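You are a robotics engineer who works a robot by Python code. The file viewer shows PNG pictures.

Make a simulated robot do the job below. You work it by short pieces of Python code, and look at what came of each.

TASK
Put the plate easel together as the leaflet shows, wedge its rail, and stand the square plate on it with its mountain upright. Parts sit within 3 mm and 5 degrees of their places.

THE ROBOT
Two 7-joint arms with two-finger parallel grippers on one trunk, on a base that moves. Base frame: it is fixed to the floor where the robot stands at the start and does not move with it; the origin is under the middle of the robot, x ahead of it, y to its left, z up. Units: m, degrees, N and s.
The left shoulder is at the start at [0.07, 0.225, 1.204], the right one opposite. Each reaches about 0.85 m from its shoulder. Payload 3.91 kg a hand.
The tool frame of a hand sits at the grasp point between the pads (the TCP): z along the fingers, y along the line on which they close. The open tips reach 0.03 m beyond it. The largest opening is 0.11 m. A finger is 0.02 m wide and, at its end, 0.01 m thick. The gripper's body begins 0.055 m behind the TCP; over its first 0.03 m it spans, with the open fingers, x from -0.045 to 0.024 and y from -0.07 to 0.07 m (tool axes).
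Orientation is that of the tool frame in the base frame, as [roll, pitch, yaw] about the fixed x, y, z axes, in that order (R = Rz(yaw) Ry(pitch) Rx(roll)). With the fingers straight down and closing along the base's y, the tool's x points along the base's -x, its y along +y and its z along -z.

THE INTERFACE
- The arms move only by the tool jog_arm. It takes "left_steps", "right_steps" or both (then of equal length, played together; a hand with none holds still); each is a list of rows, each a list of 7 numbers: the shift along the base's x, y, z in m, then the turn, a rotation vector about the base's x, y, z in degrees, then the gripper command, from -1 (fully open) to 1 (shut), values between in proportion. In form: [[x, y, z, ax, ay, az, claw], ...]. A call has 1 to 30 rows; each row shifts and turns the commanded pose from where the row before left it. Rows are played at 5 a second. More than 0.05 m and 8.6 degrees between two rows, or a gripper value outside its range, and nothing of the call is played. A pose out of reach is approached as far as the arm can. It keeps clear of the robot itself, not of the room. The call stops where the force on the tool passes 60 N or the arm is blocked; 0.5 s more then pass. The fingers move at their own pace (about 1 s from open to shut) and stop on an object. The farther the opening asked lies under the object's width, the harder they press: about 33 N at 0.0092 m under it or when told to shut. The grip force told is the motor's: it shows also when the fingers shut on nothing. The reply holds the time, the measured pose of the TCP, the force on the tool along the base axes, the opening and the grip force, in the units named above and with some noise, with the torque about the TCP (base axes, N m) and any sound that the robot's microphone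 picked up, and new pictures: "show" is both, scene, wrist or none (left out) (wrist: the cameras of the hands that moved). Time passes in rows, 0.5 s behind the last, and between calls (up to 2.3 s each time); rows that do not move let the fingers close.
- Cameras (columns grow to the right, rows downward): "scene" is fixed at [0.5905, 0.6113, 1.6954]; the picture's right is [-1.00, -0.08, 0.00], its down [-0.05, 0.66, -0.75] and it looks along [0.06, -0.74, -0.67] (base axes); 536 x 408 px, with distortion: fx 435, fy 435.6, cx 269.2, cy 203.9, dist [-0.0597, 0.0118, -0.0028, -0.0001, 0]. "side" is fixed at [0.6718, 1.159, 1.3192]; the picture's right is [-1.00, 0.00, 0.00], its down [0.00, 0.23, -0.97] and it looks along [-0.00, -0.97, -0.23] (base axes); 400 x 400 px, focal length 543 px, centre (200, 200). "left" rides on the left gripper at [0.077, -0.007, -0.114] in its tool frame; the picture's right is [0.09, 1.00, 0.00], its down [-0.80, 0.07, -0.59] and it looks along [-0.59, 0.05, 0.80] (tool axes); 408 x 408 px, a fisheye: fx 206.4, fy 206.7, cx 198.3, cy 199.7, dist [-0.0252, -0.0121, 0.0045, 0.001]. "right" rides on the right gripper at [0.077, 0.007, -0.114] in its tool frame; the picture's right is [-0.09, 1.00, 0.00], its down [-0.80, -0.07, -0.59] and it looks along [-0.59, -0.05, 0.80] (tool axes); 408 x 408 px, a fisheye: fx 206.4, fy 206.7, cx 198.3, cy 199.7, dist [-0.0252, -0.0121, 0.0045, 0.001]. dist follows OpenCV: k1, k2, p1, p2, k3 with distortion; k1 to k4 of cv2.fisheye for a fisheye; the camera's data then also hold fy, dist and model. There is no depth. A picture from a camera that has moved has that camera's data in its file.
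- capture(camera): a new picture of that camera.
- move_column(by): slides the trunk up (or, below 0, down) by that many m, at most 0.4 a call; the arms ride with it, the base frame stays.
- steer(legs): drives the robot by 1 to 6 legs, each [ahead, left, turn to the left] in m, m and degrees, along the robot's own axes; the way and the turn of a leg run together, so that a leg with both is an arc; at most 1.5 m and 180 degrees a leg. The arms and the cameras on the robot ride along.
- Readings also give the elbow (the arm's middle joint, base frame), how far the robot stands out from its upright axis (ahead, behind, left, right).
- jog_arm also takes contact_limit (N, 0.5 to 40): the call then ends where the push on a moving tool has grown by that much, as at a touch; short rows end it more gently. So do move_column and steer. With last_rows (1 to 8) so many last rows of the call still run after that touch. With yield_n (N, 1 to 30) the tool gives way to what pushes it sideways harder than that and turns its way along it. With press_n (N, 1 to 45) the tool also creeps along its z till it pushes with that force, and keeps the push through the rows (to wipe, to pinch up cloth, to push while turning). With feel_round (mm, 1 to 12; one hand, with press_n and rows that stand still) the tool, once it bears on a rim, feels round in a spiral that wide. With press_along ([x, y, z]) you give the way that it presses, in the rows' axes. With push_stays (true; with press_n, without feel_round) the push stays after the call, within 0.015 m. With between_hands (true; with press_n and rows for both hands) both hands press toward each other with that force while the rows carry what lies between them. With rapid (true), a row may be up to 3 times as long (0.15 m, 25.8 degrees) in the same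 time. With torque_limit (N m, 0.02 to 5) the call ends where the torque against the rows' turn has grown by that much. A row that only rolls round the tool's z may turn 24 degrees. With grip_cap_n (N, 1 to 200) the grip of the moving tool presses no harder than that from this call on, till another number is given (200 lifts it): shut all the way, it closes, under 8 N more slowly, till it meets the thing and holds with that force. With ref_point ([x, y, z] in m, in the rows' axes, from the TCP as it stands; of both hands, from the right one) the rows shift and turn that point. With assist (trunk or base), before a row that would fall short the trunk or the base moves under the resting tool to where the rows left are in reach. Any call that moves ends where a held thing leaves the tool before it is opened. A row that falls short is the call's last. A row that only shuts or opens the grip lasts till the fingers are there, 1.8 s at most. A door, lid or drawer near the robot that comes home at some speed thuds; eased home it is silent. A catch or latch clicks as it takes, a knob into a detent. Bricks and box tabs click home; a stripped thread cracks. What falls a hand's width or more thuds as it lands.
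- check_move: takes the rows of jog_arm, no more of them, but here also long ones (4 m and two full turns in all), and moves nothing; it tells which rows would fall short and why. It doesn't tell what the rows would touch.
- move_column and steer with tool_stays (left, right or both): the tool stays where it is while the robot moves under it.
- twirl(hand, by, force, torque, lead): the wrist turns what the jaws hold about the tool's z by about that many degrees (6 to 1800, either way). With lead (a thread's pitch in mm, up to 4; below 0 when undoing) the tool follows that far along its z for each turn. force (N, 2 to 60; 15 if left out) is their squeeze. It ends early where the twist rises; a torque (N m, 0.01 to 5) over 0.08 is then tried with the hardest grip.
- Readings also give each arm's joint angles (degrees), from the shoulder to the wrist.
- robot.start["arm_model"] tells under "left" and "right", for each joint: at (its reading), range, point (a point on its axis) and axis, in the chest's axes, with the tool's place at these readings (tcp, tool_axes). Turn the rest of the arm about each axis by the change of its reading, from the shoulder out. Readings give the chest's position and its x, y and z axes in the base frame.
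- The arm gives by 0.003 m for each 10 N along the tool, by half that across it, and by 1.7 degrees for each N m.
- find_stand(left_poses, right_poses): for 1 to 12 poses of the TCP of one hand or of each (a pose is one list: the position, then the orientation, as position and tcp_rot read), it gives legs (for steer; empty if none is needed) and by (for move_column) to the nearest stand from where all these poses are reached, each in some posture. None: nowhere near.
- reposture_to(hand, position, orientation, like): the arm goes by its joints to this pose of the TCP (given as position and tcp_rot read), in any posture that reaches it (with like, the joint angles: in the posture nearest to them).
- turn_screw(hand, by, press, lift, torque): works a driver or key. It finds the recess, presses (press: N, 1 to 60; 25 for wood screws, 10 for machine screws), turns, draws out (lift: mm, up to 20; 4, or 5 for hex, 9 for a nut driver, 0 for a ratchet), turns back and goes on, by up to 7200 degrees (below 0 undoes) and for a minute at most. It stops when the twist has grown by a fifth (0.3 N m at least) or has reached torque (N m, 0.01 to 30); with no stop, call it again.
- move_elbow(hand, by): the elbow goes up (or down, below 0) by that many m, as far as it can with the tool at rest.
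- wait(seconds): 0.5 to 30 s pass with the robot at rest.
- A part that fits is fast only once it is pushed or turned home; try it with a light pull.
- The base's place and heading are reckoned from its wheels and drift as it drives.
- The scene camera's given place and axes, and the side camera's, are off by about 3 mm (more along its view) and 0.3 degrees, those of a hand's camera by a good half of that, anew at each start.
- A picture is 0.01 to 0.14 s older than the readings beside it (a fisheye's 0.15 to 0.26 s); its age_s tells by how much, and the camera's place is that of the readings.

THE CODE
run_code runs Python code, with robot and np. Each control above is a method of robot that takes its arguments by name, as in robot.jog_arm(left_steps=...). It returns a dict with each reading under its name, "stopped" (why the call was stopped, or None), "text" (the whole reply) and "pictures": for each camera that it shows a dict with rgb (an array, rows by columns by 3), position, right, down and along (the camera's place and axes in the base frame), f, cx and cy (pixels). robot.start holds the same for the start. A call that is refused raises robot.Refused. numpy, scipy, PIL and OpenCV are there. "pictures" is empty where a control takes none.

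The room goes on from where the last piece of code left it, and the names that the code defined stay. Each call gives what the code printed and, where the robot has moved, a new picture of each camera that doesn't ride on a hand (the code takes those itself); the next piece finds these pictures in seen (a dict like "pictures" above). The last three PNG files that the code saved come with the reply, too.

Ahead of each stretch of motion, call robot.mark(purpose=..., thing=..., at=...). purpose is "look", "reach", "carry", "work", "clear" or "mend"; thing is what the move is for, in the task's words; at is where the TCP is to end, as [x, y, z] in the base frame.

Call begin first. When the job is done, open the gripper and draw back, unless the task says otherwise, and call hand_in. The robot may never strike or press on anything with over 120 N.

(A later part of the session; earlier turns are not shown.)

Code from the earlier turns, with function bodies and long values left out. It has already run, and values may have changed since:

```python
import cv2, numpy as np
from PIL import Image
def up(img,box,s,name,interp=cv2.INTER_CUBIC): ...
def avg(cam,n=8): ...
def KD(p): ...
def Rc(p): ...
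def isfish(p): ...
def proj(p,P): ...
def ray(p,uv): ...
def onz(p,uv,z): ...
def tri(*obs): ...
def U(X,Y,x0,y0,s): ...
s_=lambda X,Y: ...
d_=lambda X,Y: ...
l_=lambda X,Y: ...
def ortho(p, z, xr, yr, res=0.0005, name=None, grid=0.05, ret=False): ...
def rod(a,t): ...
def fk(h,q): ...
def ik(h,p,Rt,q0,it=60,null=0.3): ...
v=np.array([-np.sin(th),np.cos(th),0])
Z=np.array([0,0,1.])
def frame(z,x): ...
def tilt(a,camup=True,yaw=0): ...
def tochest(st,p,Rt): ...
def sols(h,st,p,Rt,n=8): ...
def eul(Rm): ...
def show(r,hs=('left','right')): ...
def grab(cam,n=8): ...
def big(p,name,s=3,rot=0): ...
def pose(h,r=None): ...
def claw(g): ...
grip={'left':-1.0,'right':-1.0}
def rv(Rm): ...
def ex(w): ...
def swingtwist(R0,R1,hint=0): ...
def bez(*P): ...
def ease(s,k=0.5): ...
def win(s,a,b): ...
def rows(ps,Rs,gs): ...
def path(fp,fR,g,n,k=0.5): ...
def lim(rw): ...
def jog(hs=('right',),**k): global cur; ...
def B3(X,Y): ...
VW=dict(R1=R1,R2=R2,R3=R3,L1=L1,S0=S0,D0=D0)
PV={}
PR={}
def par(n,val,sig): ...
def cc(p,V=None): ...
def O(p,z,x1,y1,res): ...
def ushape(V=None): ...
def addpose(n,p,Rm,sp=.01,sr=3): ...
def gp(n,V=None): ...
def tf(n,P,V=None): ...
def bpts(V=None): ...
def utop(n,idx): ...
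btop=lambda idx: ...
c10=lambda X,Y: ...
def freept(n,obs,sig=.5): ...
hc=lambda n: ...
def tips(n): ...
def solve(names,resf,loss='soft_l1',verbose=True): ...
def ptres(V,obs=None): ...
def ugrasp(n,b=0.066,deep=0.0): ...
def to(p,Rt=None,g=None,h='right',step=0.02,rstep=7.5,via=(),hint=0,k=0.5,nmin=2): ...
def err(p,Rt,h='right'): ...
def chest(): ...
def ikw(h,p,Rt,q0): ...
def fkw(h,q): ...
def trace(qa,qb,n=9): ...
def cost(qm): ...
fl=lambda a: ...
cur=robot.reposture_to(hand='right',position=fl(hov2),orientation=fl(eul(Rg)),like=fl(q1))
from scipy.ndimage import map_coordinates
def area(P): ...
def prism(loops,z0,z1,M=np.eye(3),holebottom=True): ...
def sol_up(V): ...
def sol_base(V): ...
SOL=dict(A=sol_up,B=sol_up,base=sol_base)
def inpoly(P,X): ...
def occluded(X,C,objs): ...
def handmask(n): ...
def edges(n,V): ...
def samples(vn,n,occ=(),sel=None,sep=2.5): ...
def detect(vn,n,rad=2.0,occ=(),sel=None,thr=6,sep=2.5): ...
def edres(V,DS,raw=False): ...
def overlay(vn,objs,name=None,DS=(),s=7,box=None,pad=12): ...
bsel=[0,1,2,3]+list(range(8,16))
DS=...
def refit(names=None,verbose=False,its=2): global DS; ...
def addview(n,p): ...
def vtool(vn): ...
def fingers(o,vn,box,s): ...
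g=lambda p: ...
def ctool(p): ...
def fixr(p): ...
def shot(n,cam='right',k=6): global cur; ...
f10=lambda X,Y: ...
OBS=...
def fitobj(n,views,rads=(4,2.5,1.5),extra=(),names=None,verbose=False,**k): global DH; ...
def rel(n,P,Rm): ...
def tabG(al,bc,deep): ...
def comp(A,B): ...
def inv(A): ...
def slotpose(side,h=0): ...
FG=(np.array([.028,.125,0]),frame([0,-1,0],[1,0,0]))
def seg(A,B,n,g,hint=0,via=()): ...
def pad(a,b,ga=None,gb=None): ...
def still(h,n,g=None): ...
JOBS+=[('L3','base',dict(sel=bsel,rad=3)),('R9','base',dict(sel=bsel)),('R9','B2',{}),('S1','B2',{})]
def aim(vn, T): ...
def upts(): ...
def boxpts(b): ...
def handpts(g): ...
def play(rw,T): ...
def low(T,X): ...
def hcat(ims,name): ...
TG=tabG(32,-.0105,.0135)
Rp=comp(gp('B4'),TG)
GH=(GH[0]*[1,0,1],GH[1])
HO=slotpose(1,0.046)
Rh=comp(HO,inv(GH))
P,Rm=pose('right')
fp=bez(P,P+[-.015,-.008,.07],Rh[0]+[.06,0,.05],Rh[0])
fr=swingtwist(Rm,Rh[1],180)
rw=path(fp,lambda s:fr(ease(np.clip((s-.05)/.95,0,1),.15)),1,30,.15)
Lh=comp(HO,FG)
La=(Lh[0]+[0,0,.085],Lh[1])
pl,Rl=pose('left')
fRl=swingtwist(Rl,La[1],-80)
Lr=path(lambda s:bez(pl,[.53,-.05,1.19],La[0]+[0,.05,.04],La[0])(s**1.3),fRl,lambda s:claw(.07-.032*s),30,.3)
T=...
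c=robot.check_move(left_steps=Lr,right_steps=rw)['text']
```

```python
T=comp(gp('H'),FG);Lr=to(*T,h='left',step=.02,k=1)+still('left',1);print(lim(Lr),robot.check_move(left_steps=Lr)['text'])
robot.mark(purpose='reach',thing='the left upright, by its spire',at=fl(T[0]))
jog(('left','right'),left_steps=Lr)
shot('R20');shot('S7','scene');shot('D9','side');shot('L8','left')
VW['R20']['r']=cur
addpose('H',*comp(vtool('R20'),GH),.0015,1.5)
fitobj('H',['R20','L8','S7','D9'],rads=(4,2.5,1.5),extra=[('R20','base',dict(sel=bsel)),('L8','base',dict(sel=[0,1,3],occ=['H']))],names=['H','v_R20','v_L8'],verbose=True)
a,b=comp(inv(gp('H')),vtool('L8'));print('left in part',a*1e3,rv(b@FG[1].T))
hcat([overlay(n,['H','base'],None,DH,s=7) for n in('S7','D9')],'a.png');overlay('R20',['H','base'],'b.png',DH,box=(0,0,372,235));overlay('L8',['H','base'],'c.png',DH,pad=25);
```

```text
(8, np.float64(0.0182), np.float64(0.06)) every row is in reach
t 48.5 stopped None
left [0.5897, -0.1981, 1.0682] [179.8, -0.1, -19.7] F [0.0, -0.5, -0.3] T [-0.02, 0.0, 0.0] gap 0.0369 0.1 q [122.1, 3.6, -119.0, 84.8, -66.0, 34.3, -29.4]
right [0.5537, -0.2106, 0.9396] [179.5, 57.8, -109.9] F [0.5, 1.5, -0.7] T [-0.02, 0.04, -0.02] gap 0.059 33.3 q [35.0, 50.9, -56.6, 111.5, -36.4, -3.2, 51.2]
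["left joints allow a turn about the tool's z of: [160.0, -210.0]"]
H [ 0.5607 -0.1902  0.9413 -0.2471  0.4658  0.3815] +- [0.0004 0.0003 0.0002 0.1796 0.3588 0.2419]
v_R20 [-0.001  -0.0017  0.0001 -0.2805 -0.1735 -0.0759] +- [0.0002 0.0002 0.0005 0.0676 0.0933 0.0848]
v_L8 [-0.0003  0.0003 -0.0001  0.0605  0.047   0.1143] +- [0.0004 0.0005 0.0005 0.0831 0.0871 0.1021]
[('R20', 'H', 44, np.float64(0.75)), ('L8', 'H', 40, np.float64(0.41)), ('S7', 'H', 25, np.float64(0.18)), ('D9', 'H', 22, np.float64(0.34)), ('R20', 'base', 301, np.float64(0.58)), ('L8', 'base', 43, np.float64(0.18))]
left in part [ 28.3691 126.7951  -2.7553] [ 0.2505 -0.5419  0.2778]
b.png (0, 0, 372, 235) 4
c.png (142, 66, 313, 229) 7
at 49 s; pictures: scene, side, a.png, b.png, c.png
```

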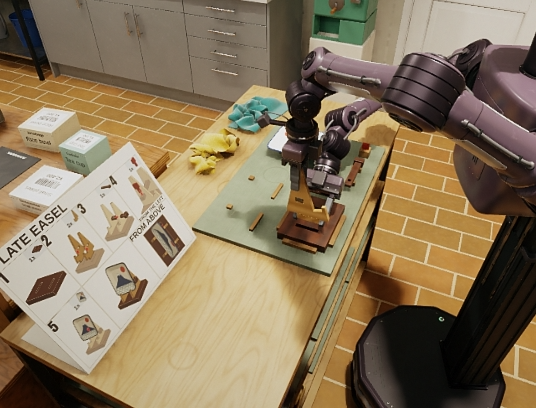

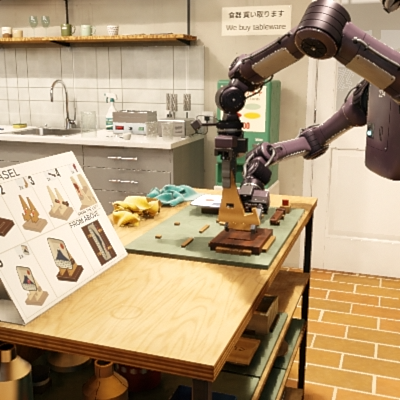

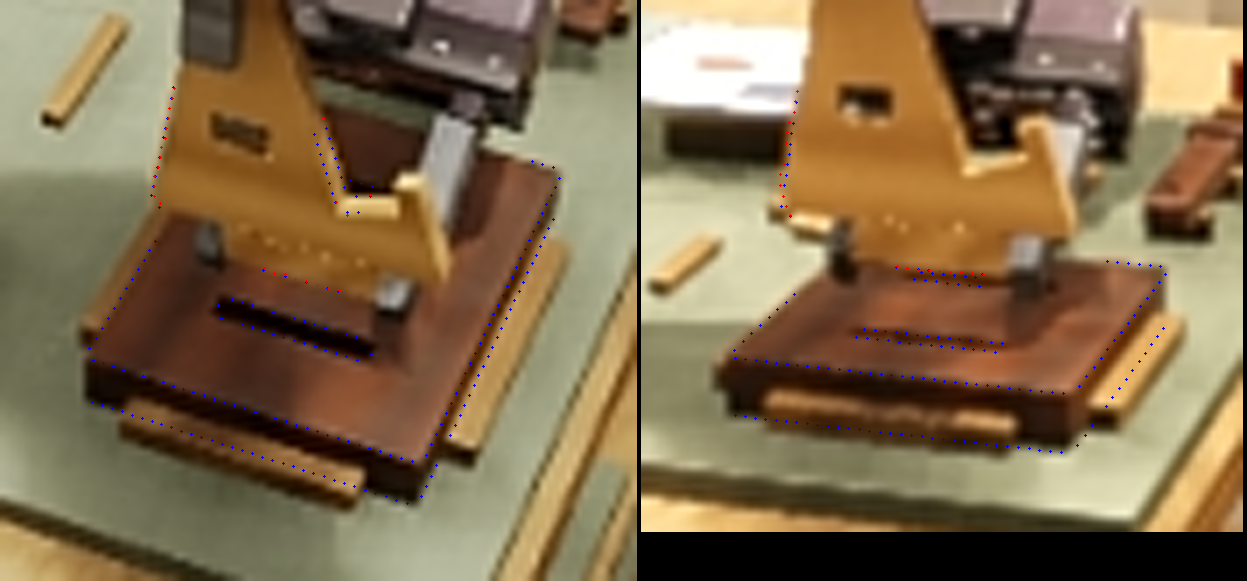

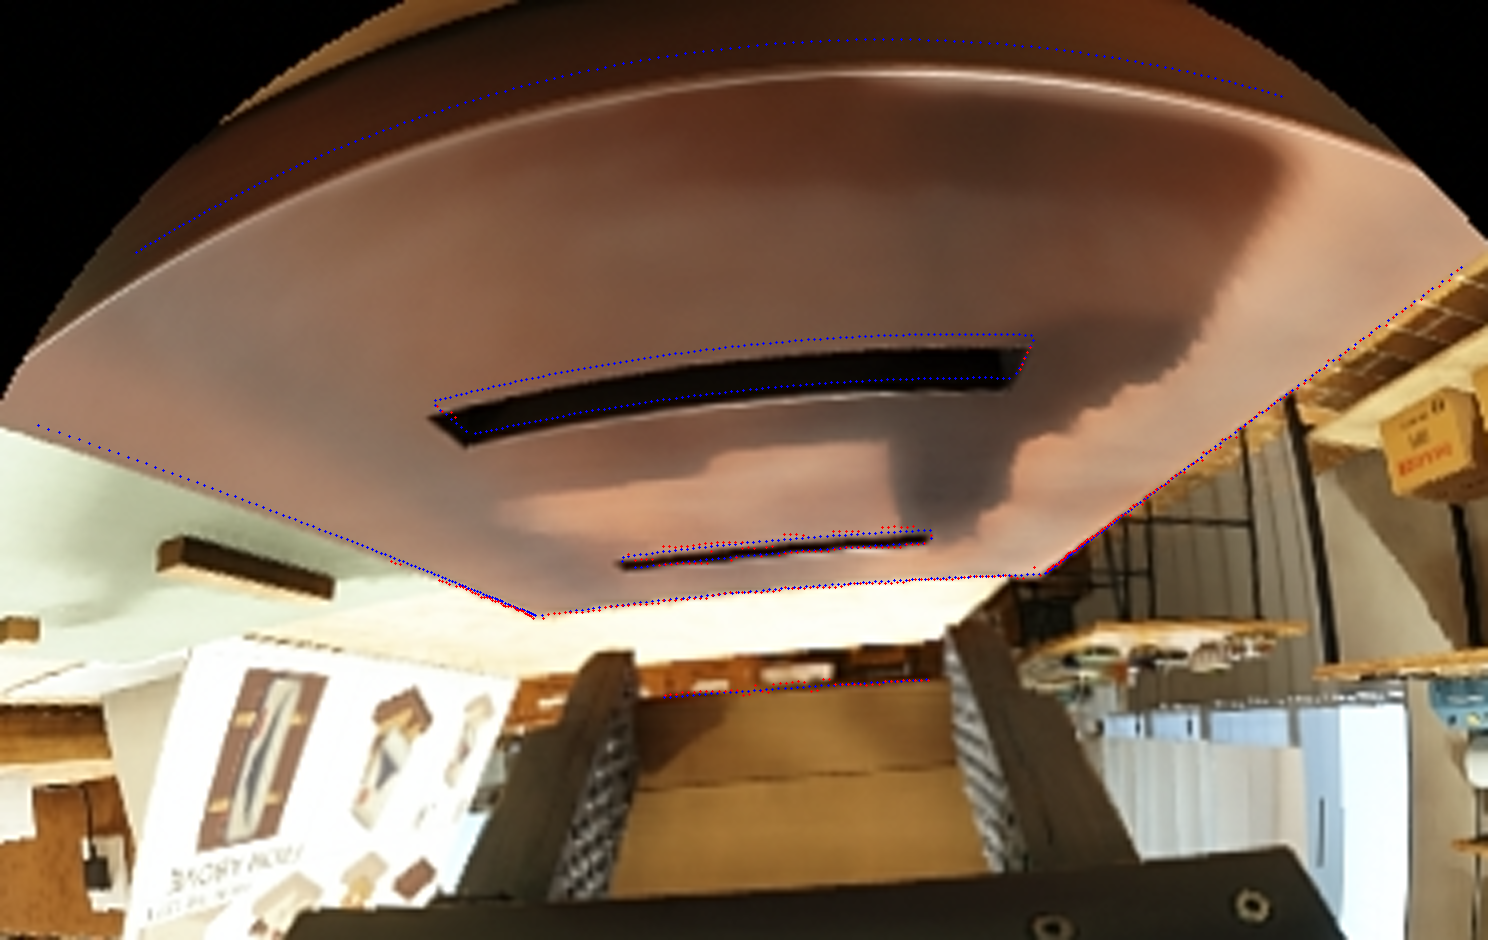

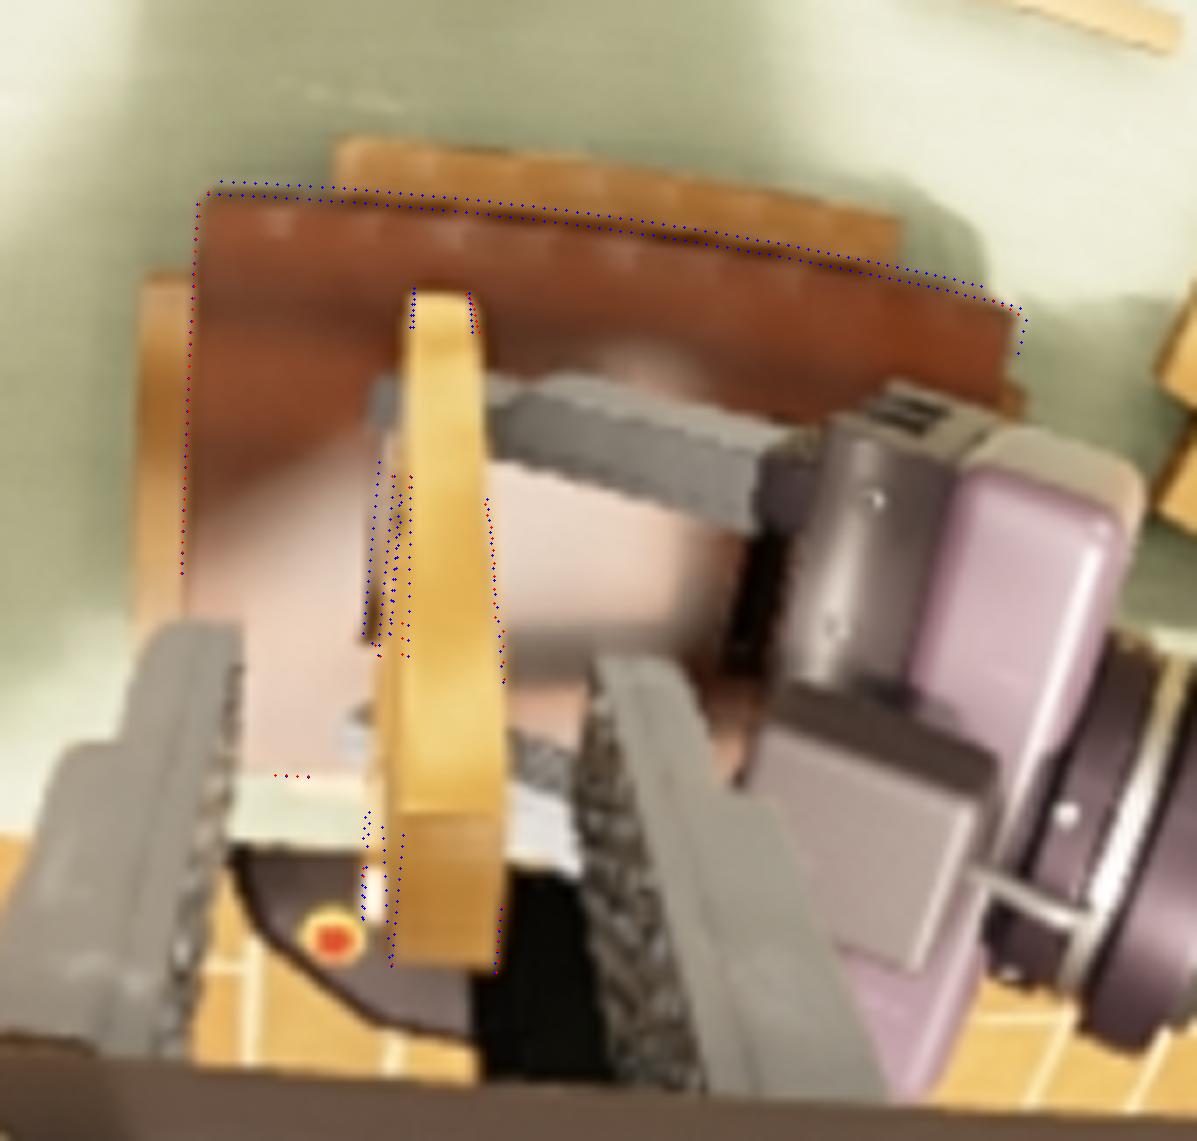

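```python
f4=lambda X,Y:U(X,Y,0,0,4)
OBS.append(('R20',btop([8,9,10,11,0,1]),[f4(466,446),f4(1014,388),f4(1033,348),f4(428,418),f4(533,617),f4(1040,574)],.5))
solve(['v_R20','c_right','base'],lambda V:ptres(V),verbose=False)
JOBS+=[('R20','base',dict(sel=bsel,rad=2.5)),('L8','base',dict(sel=[0,1,3],occ=['H'],sep=1)),('L5','base',dict(sel=bsel)),('L2','base',dict(sel=bsel))]
def used(): 
    vs=set(o[0] for o in OBS)|set(j[0] for j in JOBS);ob=set(j[1] for j in JOBS)
    return [n for n in PV if n[:2] in('c_','p_') or (n[:2]=='v_' and n[2:] in vs) or n in ob or n in SHP]
SHP=['ush','uth','bd','tip']
solve(used(),lambda V:np.r_[ptres(V)*.6,edres(V,DS)],verbose=False)
refit(used(),True,3)
print([(d['v'],d['n'],len(e),e.std().round(2)) for d,e in zip(DS,edres(PV,DS,True))])
overlay('R20',['base'],'b.png',DS,box=(0,0,372,235));
```

```text
c_right [ 0.0001  0.0009  0.0001  0.2326 -0.2102  0.1195] +- [0.0003 0.0004 0.0005 0.076  0.0716 0.0807]
c_left [-0.0017  0.0025  0.0007  0.1356 -0.1637  0.239 ] +- [0.0007 0.0007 0.0008 0.1169 0.1285 0.11  ]
c_scene [0.     0.001  0.0032 0.0839 0.2682 0.0637] +- [0.0043 0.004  0.003  0.2011 0.2122 0.1527]
c_side [-0.0002 -0.0031 -0.0021  0.1281 -0.0873  0.1162] +- [0.0059 0.0061 0.0069 0.2355 0.2242 0.3567]
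v_R1 [ 0.0002 -0.0002  0.0001 -0.0813 -0.0436  0.0286] +- [0.0006 0.0006 0.0006 0.096  0.0821 0.0959]
v_R2 [ 0.0008 -0.0001 -0.     -0.0062 -0.2274 -0.0461] +- [0.0005 0.0005 0.0005 0.0811 0.0791 0.105 ]
v_R3 [ 0.001   0.0007  0.0001  0.0788 -0.0946  0.0444] +- [0.0004 0.0004 0.0003 0.0901 0.0794 0.0636]
v_L1 [ 0.0007  0.0003  0.0001  0.0746 -0.1742 -0.0748] +- [0.0005 0.0005 0.0005 0.0859 0.0855 0.1024]
ush [ 0.0592  0.0303  0.0161 -0.0519  0.0068 -0.0398  0.0439 -0.0313  0.0412 -0.0346  0.0295 -0.0121  0.0225  0.0254  0.1414  0.0401  0.1367  0.0258
  0.0453  0.01    0.0062] +- [0.0002 0.0001 0.0002 0.0002 0.0006 0.0002 0.0003 0.0002 0.0003 0.0002 0.0002 0.0002 0.0002 0.0006 0.0005 0.0006 0.0005 0.0002 0.0002 0.0001 0.0001]
uth [0.009] +- [0.0002]
A [ 0.5721 -0.4006  0.8805  0.0003  0.0001  0.6303] +- [0.0005 0.0007 0.001  0.02   0.02   0.2368]
B [ 0.7361 -0.2145  0.8853  1.7235  4.8246  3.8019] +- [0.0004 0.0005 0.0007 0.3168 0.2624 0.2045]
base [ 0.5493 -0.2275  0.8989 -0.0091 -0.0058 -0.3475] +- [0.0003 0.0004 0.0005 0.0196 0.0197 0.094 ]
bd [0.0649 0.0848 0.022  0.0304 0.0054 0.04   0.0001] +- [0.0001 0.0001 0.003  0.0001 0.0001 0.0001 0.0001]
p_rh [ 0.4439 -0.392   0.9025] +- [0.001  0.0011 0.0016]
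p_blk [ 0.7778 -0.2762  0.8846] +- [0.0014 0.0012 0.0021]
p_matC [ 0.3113 -0.6072  0.8734] +- [0.0018 0.0022 0.0033]
p_matB [ 0.8671 -0.194   0.8741] +- [0.002  0.002  0.0024]
p_sun [ 0.6294 -0.6218  0.9018] +- [0.0021 0.0023 0.0026]
tip [0.0094 0.0287] +- [0.0002 0.0006]
v_R4 [-0.      0.0002  0.0004  0.0367  0.0392  0.083 ] +- [0.0004 0.0004 0.0003 0.0924 0.0795 0.0668]
v_R5 [ 0.0001 -0.0004 -0.0004 -0.1094 -0.0324 -0.0438] +- [0.0005 0.0005 0.0004 0.0798 0.0784 0.0791]
v_R6 [ 0.0002  0.0005 -0.0006  0.1041  0.0519 -0.0229] +- [0.0004 0.0004 0.0004 0.0915 0.0812 0.0708]
v_R7 [-0.001  -0.0007 -0.     -0.1064  0.1096  0.0066] +- [0.0003 0.0004 0.0003 0.0964 0.0753 0.0646]
v_R9 [-0.0005 -0.0002 -0.0004 -0.0214  0.1022 -0.005 ] +- [0.0004 0.0004 0.0004 0.1002 0.0871 0.0986]
v_L2 [ 0.0002 -0.      0.0002 -0.0266 -0.0635 -0.0284] +- [0.0005 0.0005 0.0005 0.0861 0.0859 0.107 ]
B2 [ 0.7794 -0.1488  0.88   -6.9614 -1.1867 -4.4323] +- [0.0005 0.0007 0.0007 0.2766 0.2579 0.243 ]
v_L3 [-0.0004  0.0001 -0.      0.0104  0.0929  0.0725] +- [0.0005 0.0005 0.0005 0.0905 0.0953 0.0965]
v_L5 [-0.0004 -0.0003 -0.0002 -0.0724  0.0711  0.0433] +- [0.0005 0.0005 0.0005 0.0905 0.0957 0.097 ]
v_R20 [ 0.     -0.001  -0.0003  0.0046 -0.0606 -0.0208] +- [0.0004 0.0004 0.0004 0.0817 0.0933 0.0873]
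v_L8 [-0.      0.0002 -0.0004  0.0389 -0.0013  0.0242] +- [0.0005 0.0005 0.0006 0.097  0.1017 0.1115]
[('R1', 'base', 107, np.float64(0.18)), ('R2', 'base', 152, np.float64(0.34)), ('R3', 'base', 210, np.float64(0.59)), ('R4', 'base', 205, np.float64(0.51)), ('R5', 'base', 215, np.float64(0.26)), ('R6', 'base', 148, np.float64(0.37)), ('L1', 'base', 163, np.float64(0.46)), ('S0', 'base', 149, np.float64(0.22)), ('R3', 'B', 199, np.float64(0.23)), ('R4', 'B', 220, np.float64(0.22)), ('R5', 'B', 148, np.float64(0.24)), ('R6', 'B', 187, np.float64(0.27)), ('R2', 'A', 113, np.float64(0.17)), ('R7', 'B', 338, np.float64(0.32)), ('R7', 'base', 219, np.float64(0.27)), ('L3', 'base', 237, np.float64(0.3)), ('R9', 'base', 227, np.float64(0.37)), ('R9', 'B2', 178, np.float64(0.23)), ('S1', 'B2', 45, np.float64(0.26)), ('R20', 'base', 742, np.float64(0.46)), ('L8', 'base', 98, np.float64(0.28)), ('L5', 'base', 235, np.float64(0.29)), ('L2', 'base', 163, np.float64(0.47))]
b.png (0, 0, 372, 235) 4
at 49 s; pictures: b.png
```

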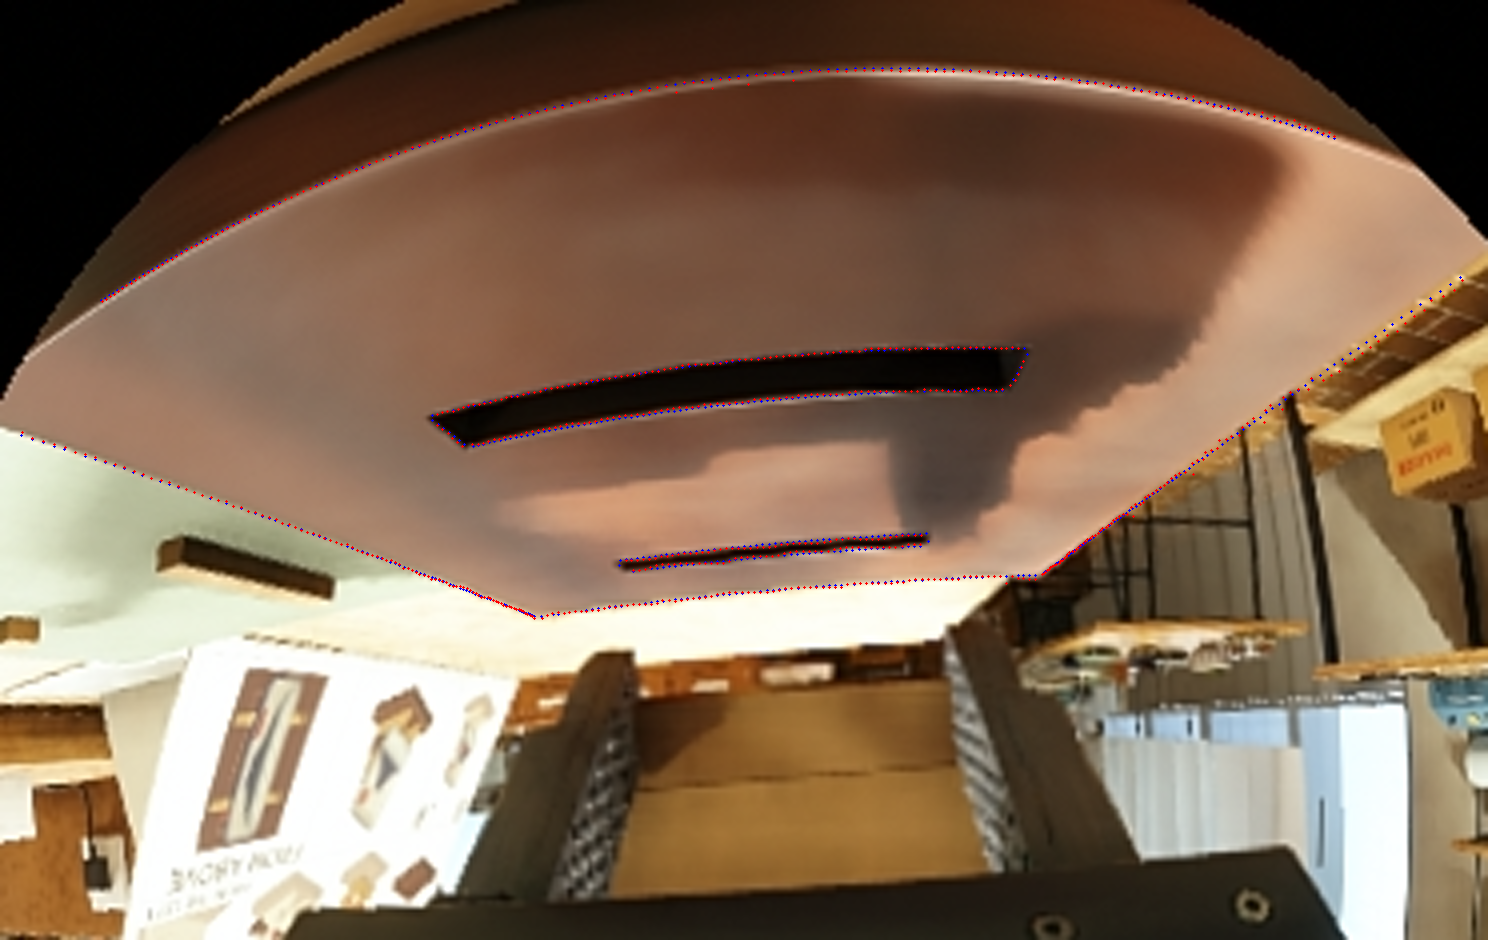

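```python
addpose('H',*gp('H'),.0015,1)
fitobj('H',['R20','L8','S7','D9'],rads=(2.5,1.5))
a,b=comp(inv(gp('H')),vtool('L8'));print('left in part',a*1e3,rv(b@FG[1].T))
T=aim('L8',comp(gp('H'),FG));cur=VW['L8']['r']
Lr=to(*T,claw(.02),h='left')+[[0]*6+[1]]
jog(('left','right'),left_steps=Lr)
if .005<cur['left_finger_gap']<.012 and cur['left_finger_force']>25:
    P,Rm=pose('right');Pb=P-.055*v+.02*Z
    robot.mark(purpose='clear',thing='the left upright of the easel',at=fl(Pb))
    Rr=[[0]*6+[claw(.078)]];grip['right']=claw(.078);Rr+=to(Pb,via=[P-.03*v],step=.015,k=1)+still('right',1)
    jog(('left','right'),right_steps=Rr)
    shot('R21');shot('L9','left');shot('S8','scene');shot('D10','side')
    addpose('H',*comp(vtool('L9'),inv(FG)),.0015,1)
    big(VW['R21'],'a.png');overlay('L9',['H','base'],'c.png',pad=25);overlay('R21',['H','base'],'b.png',box=(60,40,340,235))
```

```text
[('R20', 'H', 43, np.float64(0.75)), ('L8', 'H', 36, np.float64(0.37)), ('S7', 'H', 25, np.float64(0.19)), ('D9', 'H', 21, np.float64(0.37))]
left in part [ 28.3292 125.7537  -2.8388] [ 0.365  -0.3943  0.4174]
t 49.6 stopped None
left [0.5889, -0.1998, 1.0663] [179.4, 0.6, -19.2] F [-0.2, -0.6, 0.2] T [-0.07, -0.03, 0.02] gap 0.0092 33.5 q [121.8, 3.2, -118.9, 84.2, -66.2, 34.8, -29.1]
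right [0.5537, -0.2103, 0.9397] [179.5, 57.9, -109.8] F [-0.1, -0.1, 0.2] T [0.02, -0.04, 0.05] gap 0.059 32.9 q [35.1, 50.9, -56.6, 111.4, -36.5, -3.2, 51.2]
["left joints allow a turn about the tool's z of: [170.0, -210.0]"]
t 52.0 stopped None
left [0.5891, -0.1995, 1.0662] [179.6, 0.6, -19.2] F [-0.2, 0.3, 0.3] T [0.0, -0.02, 0.0] gap 0.0092 33.1 q [121.8, 3.2, -119.0, 84.2, -66.2, 34.8, -29.1]
right [0.5347, -0.2627, 0.9595] [179.5, 57.9, -109.9] F [-0.7, 1.0, -0.2] T [0.02, 0.0, 0.01] gap 0.0781 0.0 q [31.9, 62.4, -52.3, 118.1, -35.8, 3.1, 53.4]
["right joints allow a turn about the tool's z of: [130.0, -230.0]"]
c.png (139, 65, 311, 209) 7
b.png (60, 40, 340, 235) 5
at 52 s; pictures: scene, side, a.png, c.png, b.png
```

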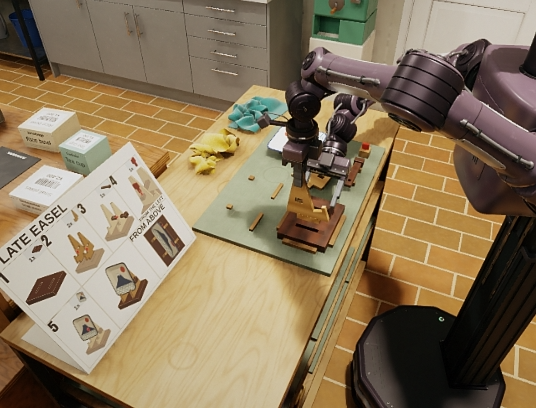

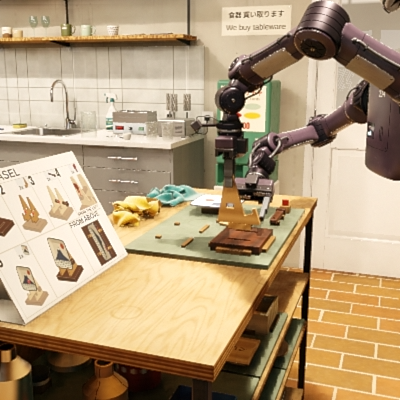

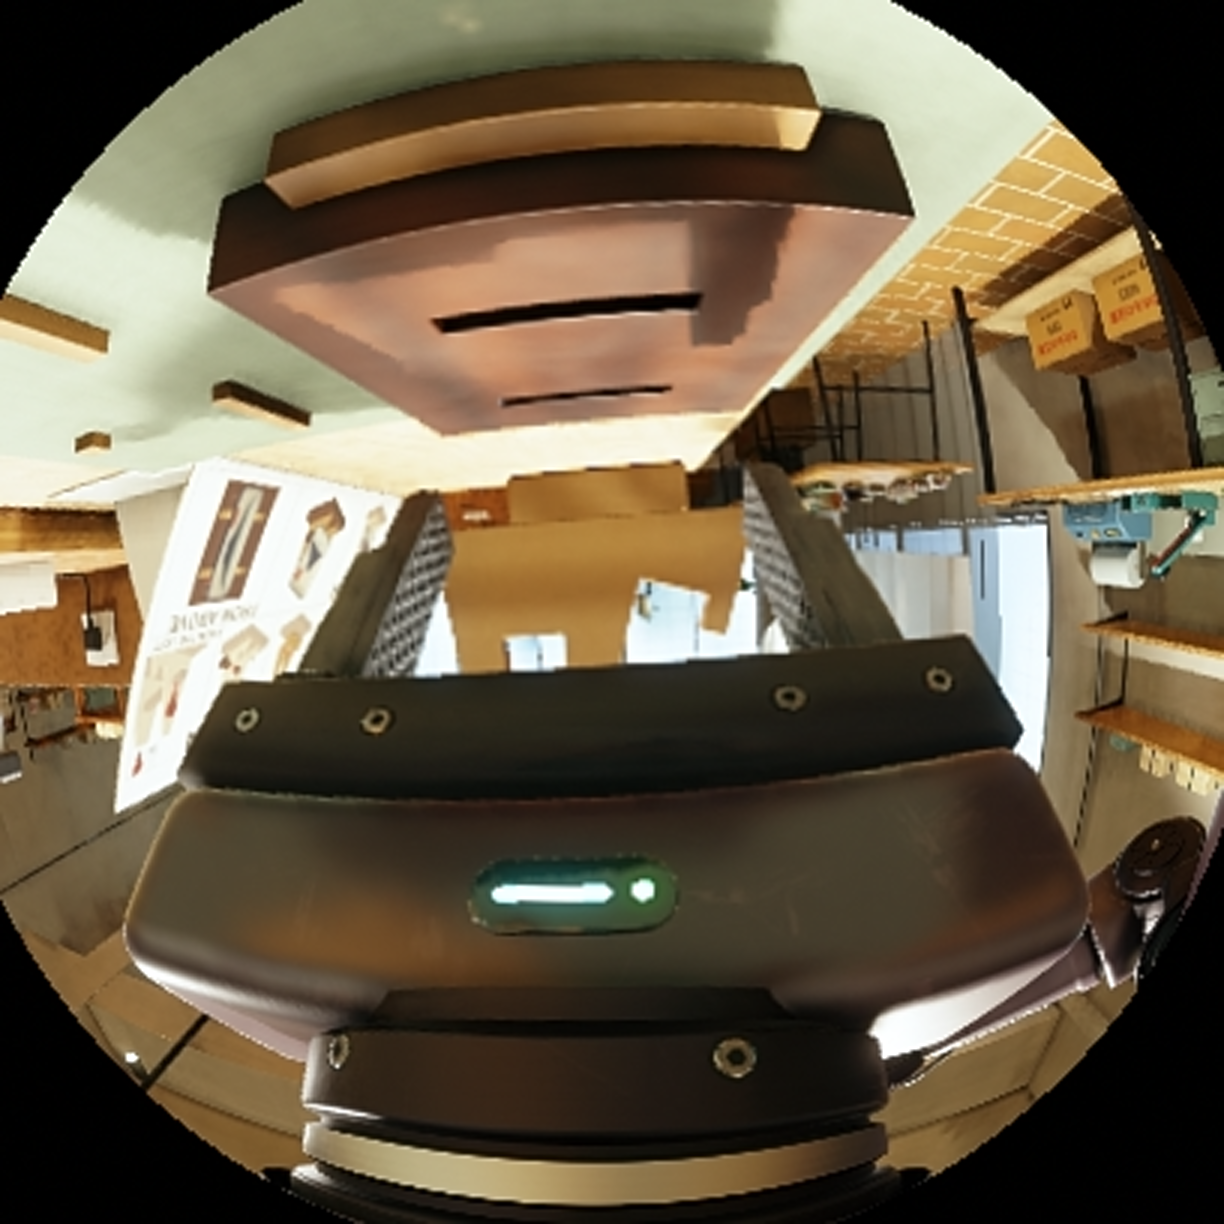

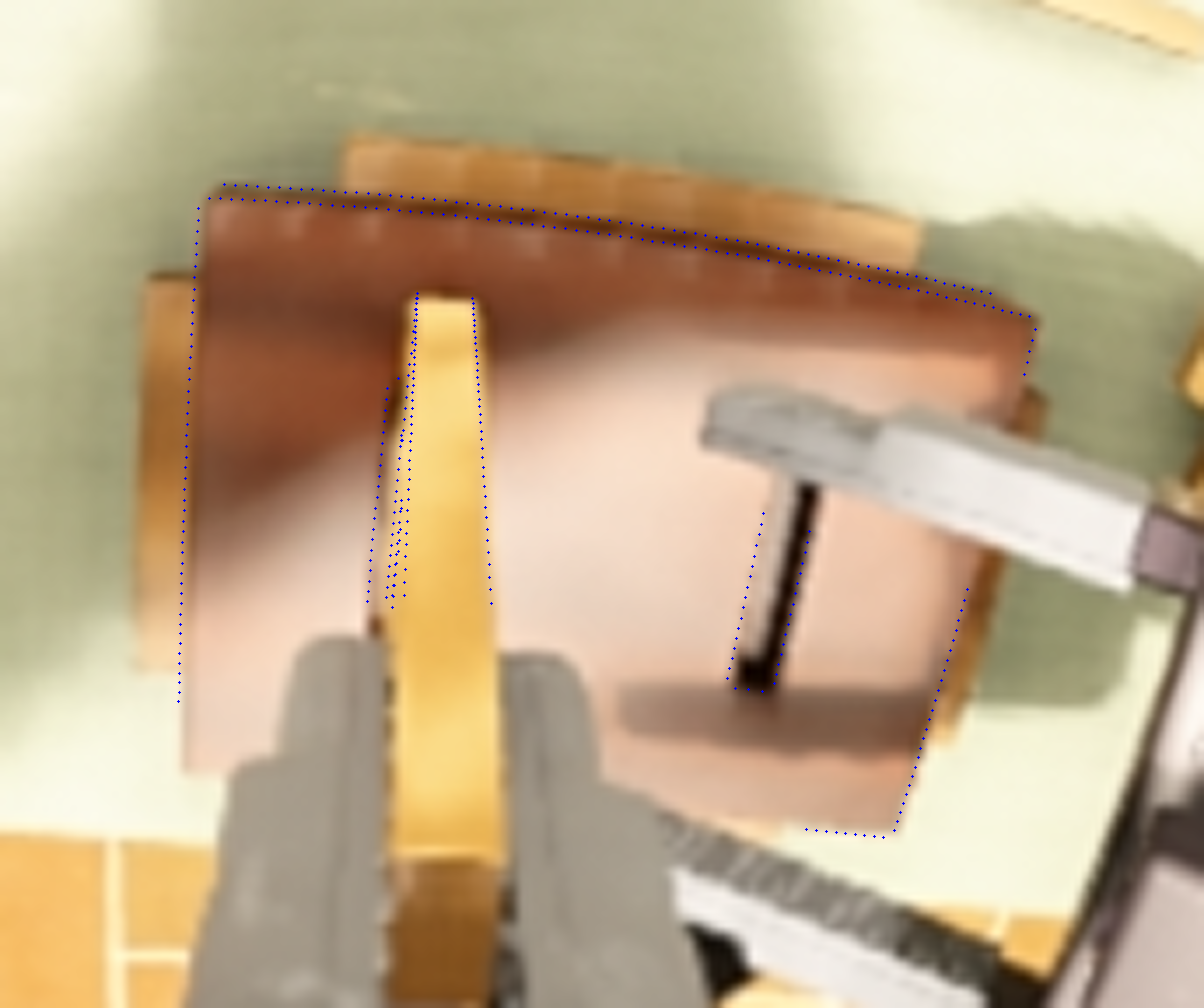

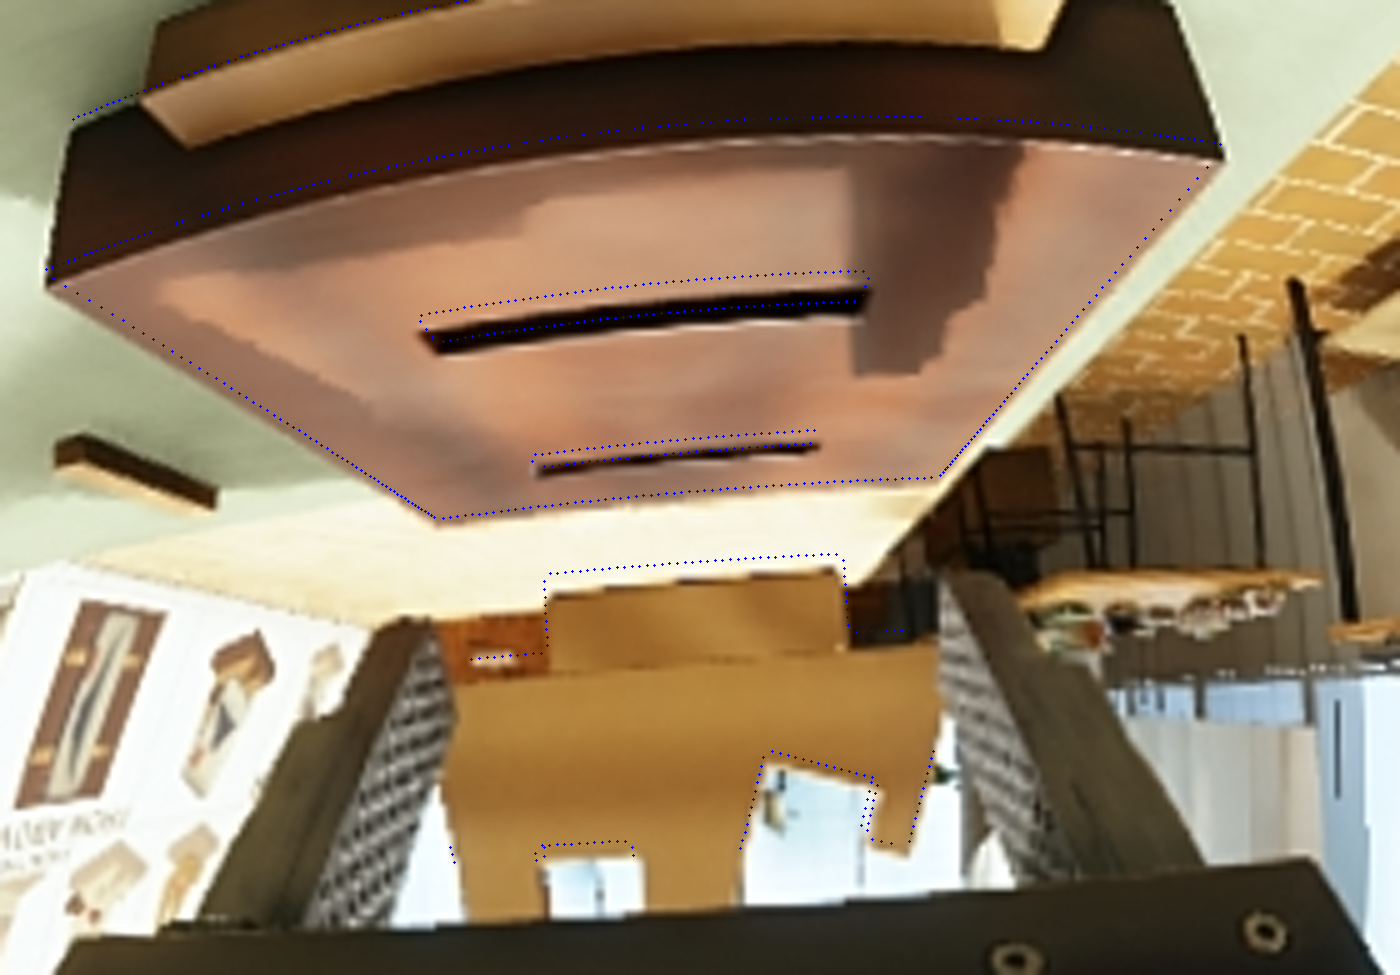

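```python
VS=np.array([.0012]*3+[.2]*3)
def addview(n,p):
    p['name']=n;VW[n]=p
    if p['cam'] in('left','right'): par('v_'+n,np.zeros(6),VS)
for n in PR:
    if n.startswith('v_'): PR[n]=(PR[n][0],VS)
par('uth',.010,.0001)
def chans(p):
    if 'ch' not in p:
        f=p['rgb'].astype(float);p['ch']=[f@[.33,.45,.22],1.5*(f[...,0]-f[...,1]),.7*(f[...,1]-f[...,2])]
    return p['ch']
def coarse(vn,n,names,rng=5,**k):
    I,T,uv,nr,_=samples(vn,n,sep=-1,**k);ch=chans(VW[vn]);best=(0,None)
    for dx in np.arange(-rng,rng+.1,.5):
        for dy in np.arange(-rng,rng+.1,.5):
            a=uv+[dx,dy]+.7*nr;b=a-1.4*nr;g=np.sqrt(sum((map_coordinates(c,[a[:,1],a[:,0]],order=1)-map_coordinates(c,[b[:,1],b[:,0]],order=1))**2 for c in ch));s=np.sqrt(g).mean()
            if s>best[0]: best=(s,np.array([dx,dy]))
    d=dict(v=vn,n=n,I=I,T=T,uv=uv+best[1],nr=nr,sig=np.ones(len(I)));solve(names,lambda V:np.concatenate(edres(V,[d],True))*.7,verbose=False);return best[1]
print(coarse('R21','base',['v_R21'],sel=bsel),coarse('L9','base',['v_L9'],sel=bsel,occ=['H']))
addpose('H1',*gp('H'),.0015,1);SOL['H1']=sol_up
JOBS+=[('R21','base',dict(sel=bsel)),('L9','base',dict(sel=bsel,occ=['H1'],sep=1)),('R21','H1',{}),('L9','H1',dict(sep=1.5))]
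refit(used(),False,3)
for n in('c_right','c_left','base','bd','ush','uth','v_R21','v_R20','v_L9','H1'): print(n,PV[n])
a,b=comp(inv(slotpose(1)),gp('H1'));print('part in slot frame',a*1e3,rv(b),'tab end',(a+b@[0,-.016,0])*1e3)
a,b=comp(inv(gp('H1')),vtool('L9'));print('left in part',a*1e3,rv(b@FG[1].T))
overlay('L9',['H1','base'],'c.png',DS,pad=25);overlay('R21',['H1','base'],'b.png',DS,box=(60,40,340,235));
```

```text
[0.5 3. ] [ 0.5 -2. ]
c_right [ 0.0003  0.0008  0.0006  0.24   -0.1092  0.0649]
c_left [-0.0015  0.0027  0.0015  0.0926 -0.0743  0.2252]
base [ 0.5493 -0.2274  0.8987 -0.0057 -0.0016 -0.4303]
bd [0.065  0.0847 0.022  0.0305 0.0054 0.0399 0.    ]
ush [ 0.0593  0.0302  0.0161 -0.0518  0.0068 -0.0398  0.0433 -0.0315  0.0408 -0.0344  0.0291 -0.0123  0.0221  0.0262  0.1407  0.0398  0.1363  0.0257
  0.0448  0.0101  0.0063]
uth [0.0098]
v_R21 [-0.0001 -0.002  -0.0011 -0.0856  0.0144 -0.0213]
v_R20 [ 0.     -0.0012 -0.0007  0.0012 -0.0978  0.0334]
v_L9 [-0.0004  0.0011  0.0011  0.0304 -0.0231  0.1699]
H1 [ 0.5612 -0.1899  0.9424 -0.1054 -1.0972 -0.7901]
part in slot frame [-1.438  43.7213  0.6762] [-0.136  -0.3784  0.3018] tab end [-1.3539 27.7216  0.7144]
left in part [ 28.482  123.0941   0.3945] [-0.1939  0.9438 -1.1033]
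c.png (139, 64, 312, 208) 7
b.png (60, 40, 340, 235) 5
at 52 s; pictures: c.png, b.png
```

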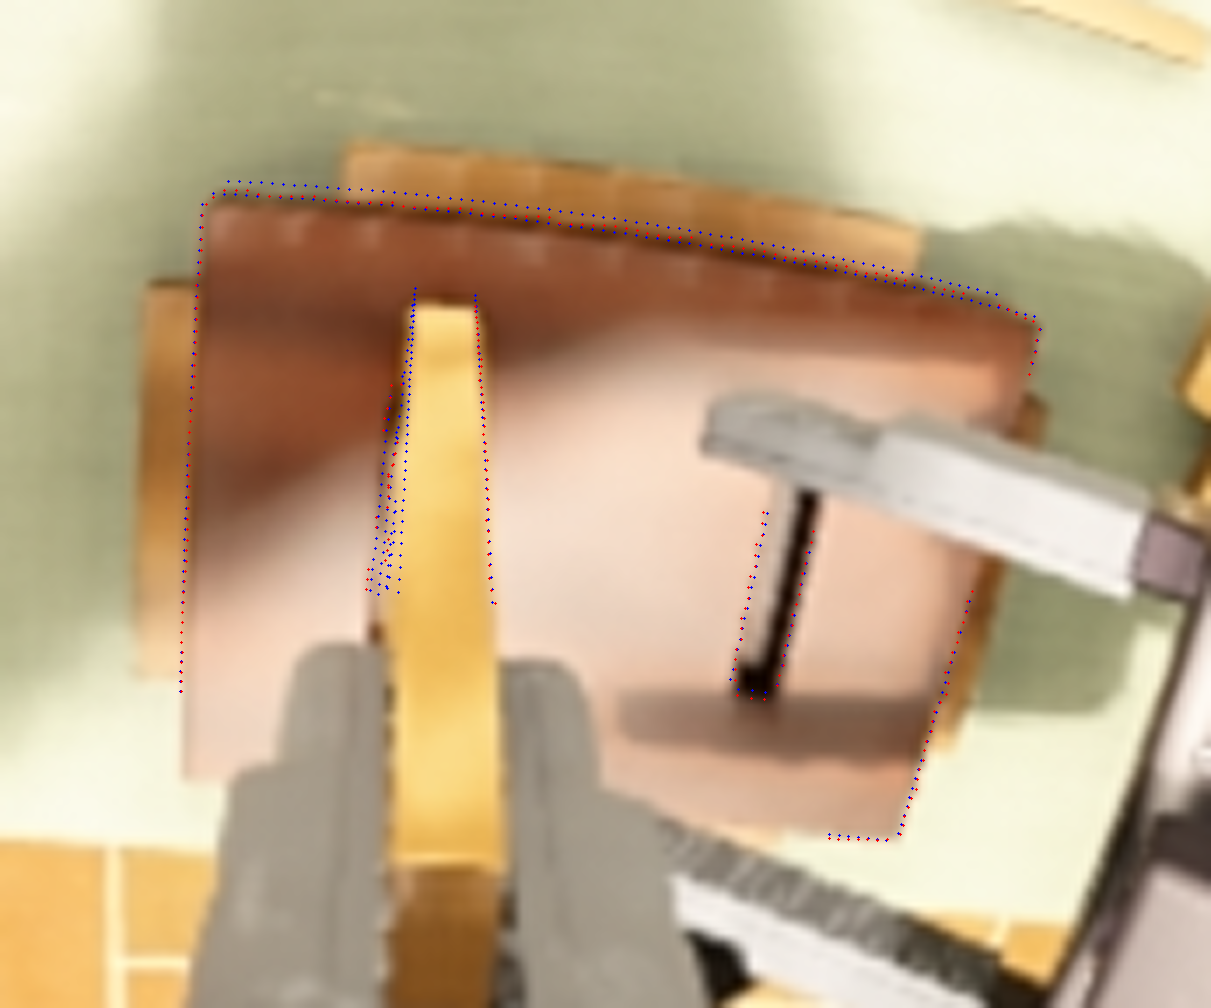

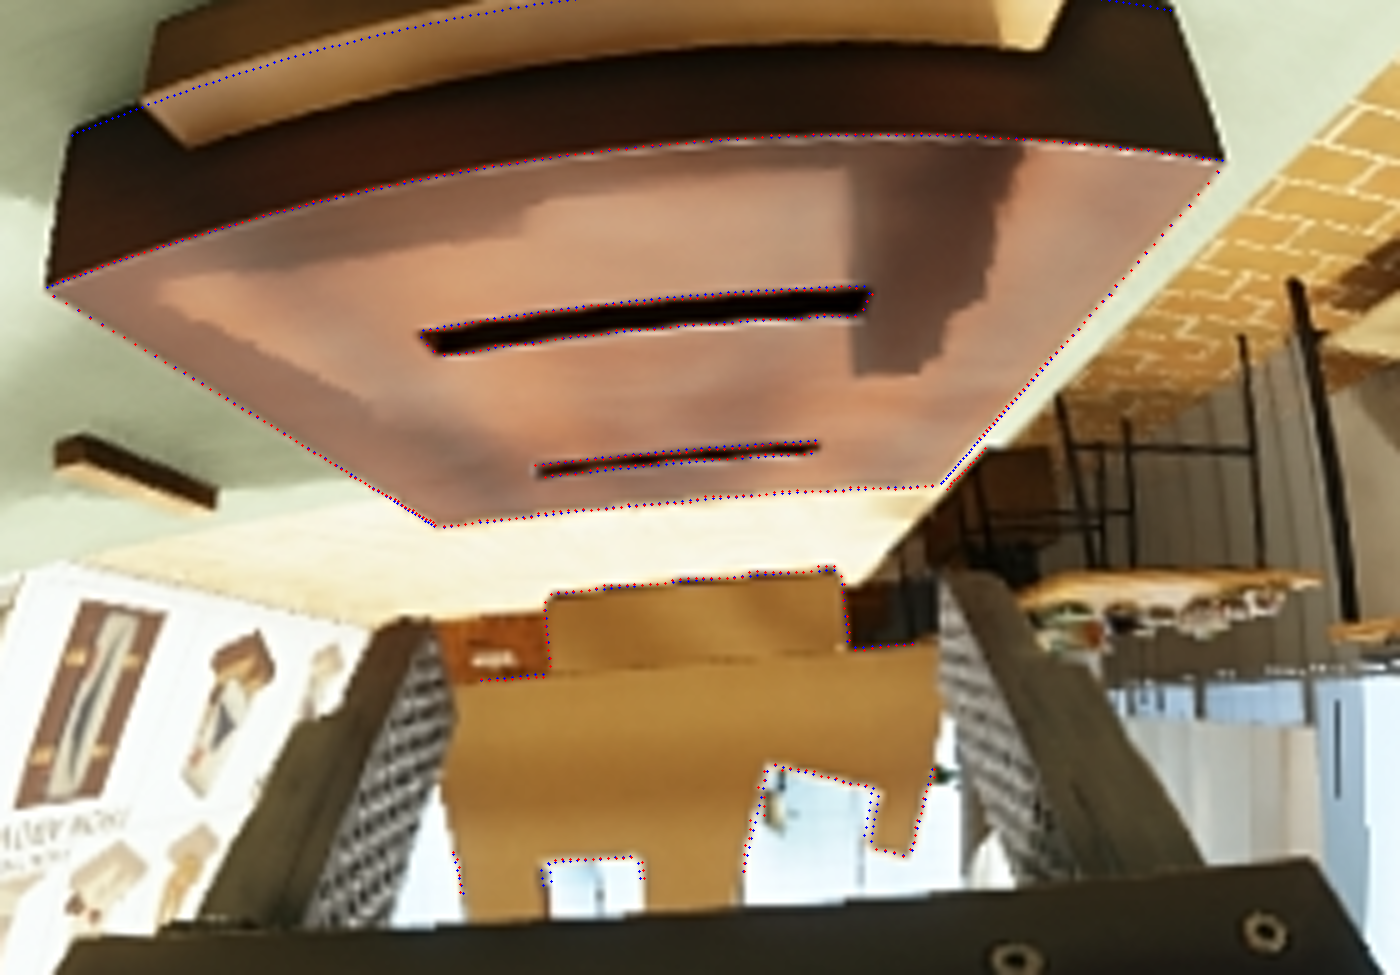

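```python
bselL=[0,1,2]+list(range(8,16))
JOBS=[j for j in JOBS if j[:2] not in(('L9','base'),('L8','base'))]+[('L9','base',dict(sel=[0,1,2,12,13,14,15],occ=['H1']))]
refit(used(),False,2)
def heldfit(n,vl,vr,side,G,sg,rads=(2.5,1.5),occ=()):
    global DH
    def prior(V):
        q=cc(vl,V);V0=dict(V);V0['v_'+vl]=np.zeros(6);q0=cc(vl,V0);dR=Rc(q).T@Rc(q0);P,Rm=pose('left',VW[vl]['r'])
        a,b=comp(inv(gp(n,V)),(q['position']+dR@(P-q0['position']),dR@Rm));return np.r_[a-G[0],rv(b@G[1].T)]/sg
    other=[12,13,14,15] if side>0 else []
    for rad in rads:
        DH=[detect(vl,n,rad=rad,sep=1.5),detect(vr,n,rad=rad,occ=['base']),detect(vr,'base',rad=rad,sel=[0,1,2,3,12,13,14,15],occ=[n,*occ]),detect(vl,'base',rad=rad,sel=[0,1,2]+other,occ=[n,*occ])]
        solve([n,'v_'+vl,'v_'+vr],lambda V:np.r_[edres(V,DH),prior(V)],verbose=False)
    print([(d['v'],d['n'],len(e),e.std().round(2)) for d,e in zip(DH,edres(PV,DH,True))],prior(PV).round(1))
    a,b=comp(inv(slotpose(side)),gp(n));print('part in slot frame',a*1e3,rv(b),'tab end',(a+b@[0,-.016,0])*1e3)
sg0=np.array([.002,.002,.0004,.25,.25,1])
addpose('H',*gp('H1'),.005,2);heldfit('H','L9','R21',1,FG,sg0)
GL=comp(inv(gp('H')),vtool('L9'));cur=VW['L9']['r']
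T=aim('L9',comp(slotpose(1,.0185),GL))
robot.mark(purpose='carry',thing='the left upright of the easel',at=fl(T[0]-[0,0,.0185]))
jog(('left',),left_steps=to(*T,h='left',step=.009,k=1)+still('left',1))
shot('R22');shot('L10','left');err(*T,'left')
PV['v_R22']=PV['v_R21'].copy();PV['v_L10']=PV['v_L9'].copy()
addpose('H',*comp(vtool('L10'),inv(GL)),.005,2);heldfit('H','L10','R22',1,GL,np.array([.0007,.0007,.0003,.2,.2,.3]))
overlay('L10',['H','base'],'c.png',DH,pad=25);overlay('R22',['H','base'],'b.png',DH,box=(120,90,280,225),s=9);
```

```text
[('L9', 'H', 42, np.float64(0.22)), ('R21', 'H', 135, np.float64(0.43)), ('R21', 'base', 455, np.float64(0.28)), ('L9', 'base', 122, np.float64(0.24))] [ 0.8 -0.6  0.  -1.   1.3 -0.9]
part in slot frame [-1.3937 43.7676  0.9812] [-0.1945  0.0746  0.2009] tab end [-1.3376 27.7678  1.0355]
t 53.1 stopped None
left [0.5907, -0.2013, 1.0424] [179.7, 0.6, -19.2] F [0.0, 1.0, -0.2] T [0.03, 0.0, -0.03] gap 0.0092 32.5 q [119.0, 2.7, -119.9, 83.8, -64.7, 32.2, -28.6]
["left joints allow a turn about the tool's z of: [160.0, -210.0]"]
err mm [-0.3 -2.2  1.4] deg [-0.2  -0.22  0.24]
[('L10', 'H', 41, np.float64(0.22)), ('R22', 'H', 122, np.float64(0.69)), ('R22', 'base', 413, np.float64(0.24)), ('L10', 'base', 136, np.float64(0.25))] [ 0.6  0.3 -0.3  0.5 -0.  -0.7]
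part in slot frame [ 0.6934 21.6979  0.6504] [-0.0321  0.1606  0.39  ] tab end [0.8023 5.6983 0.6592]
c.png (137, 68, 318, 217) 7
b.png (120, 90, 280, 225) 9
at 53 s; pictures: scene, side, c.png, b.png
```

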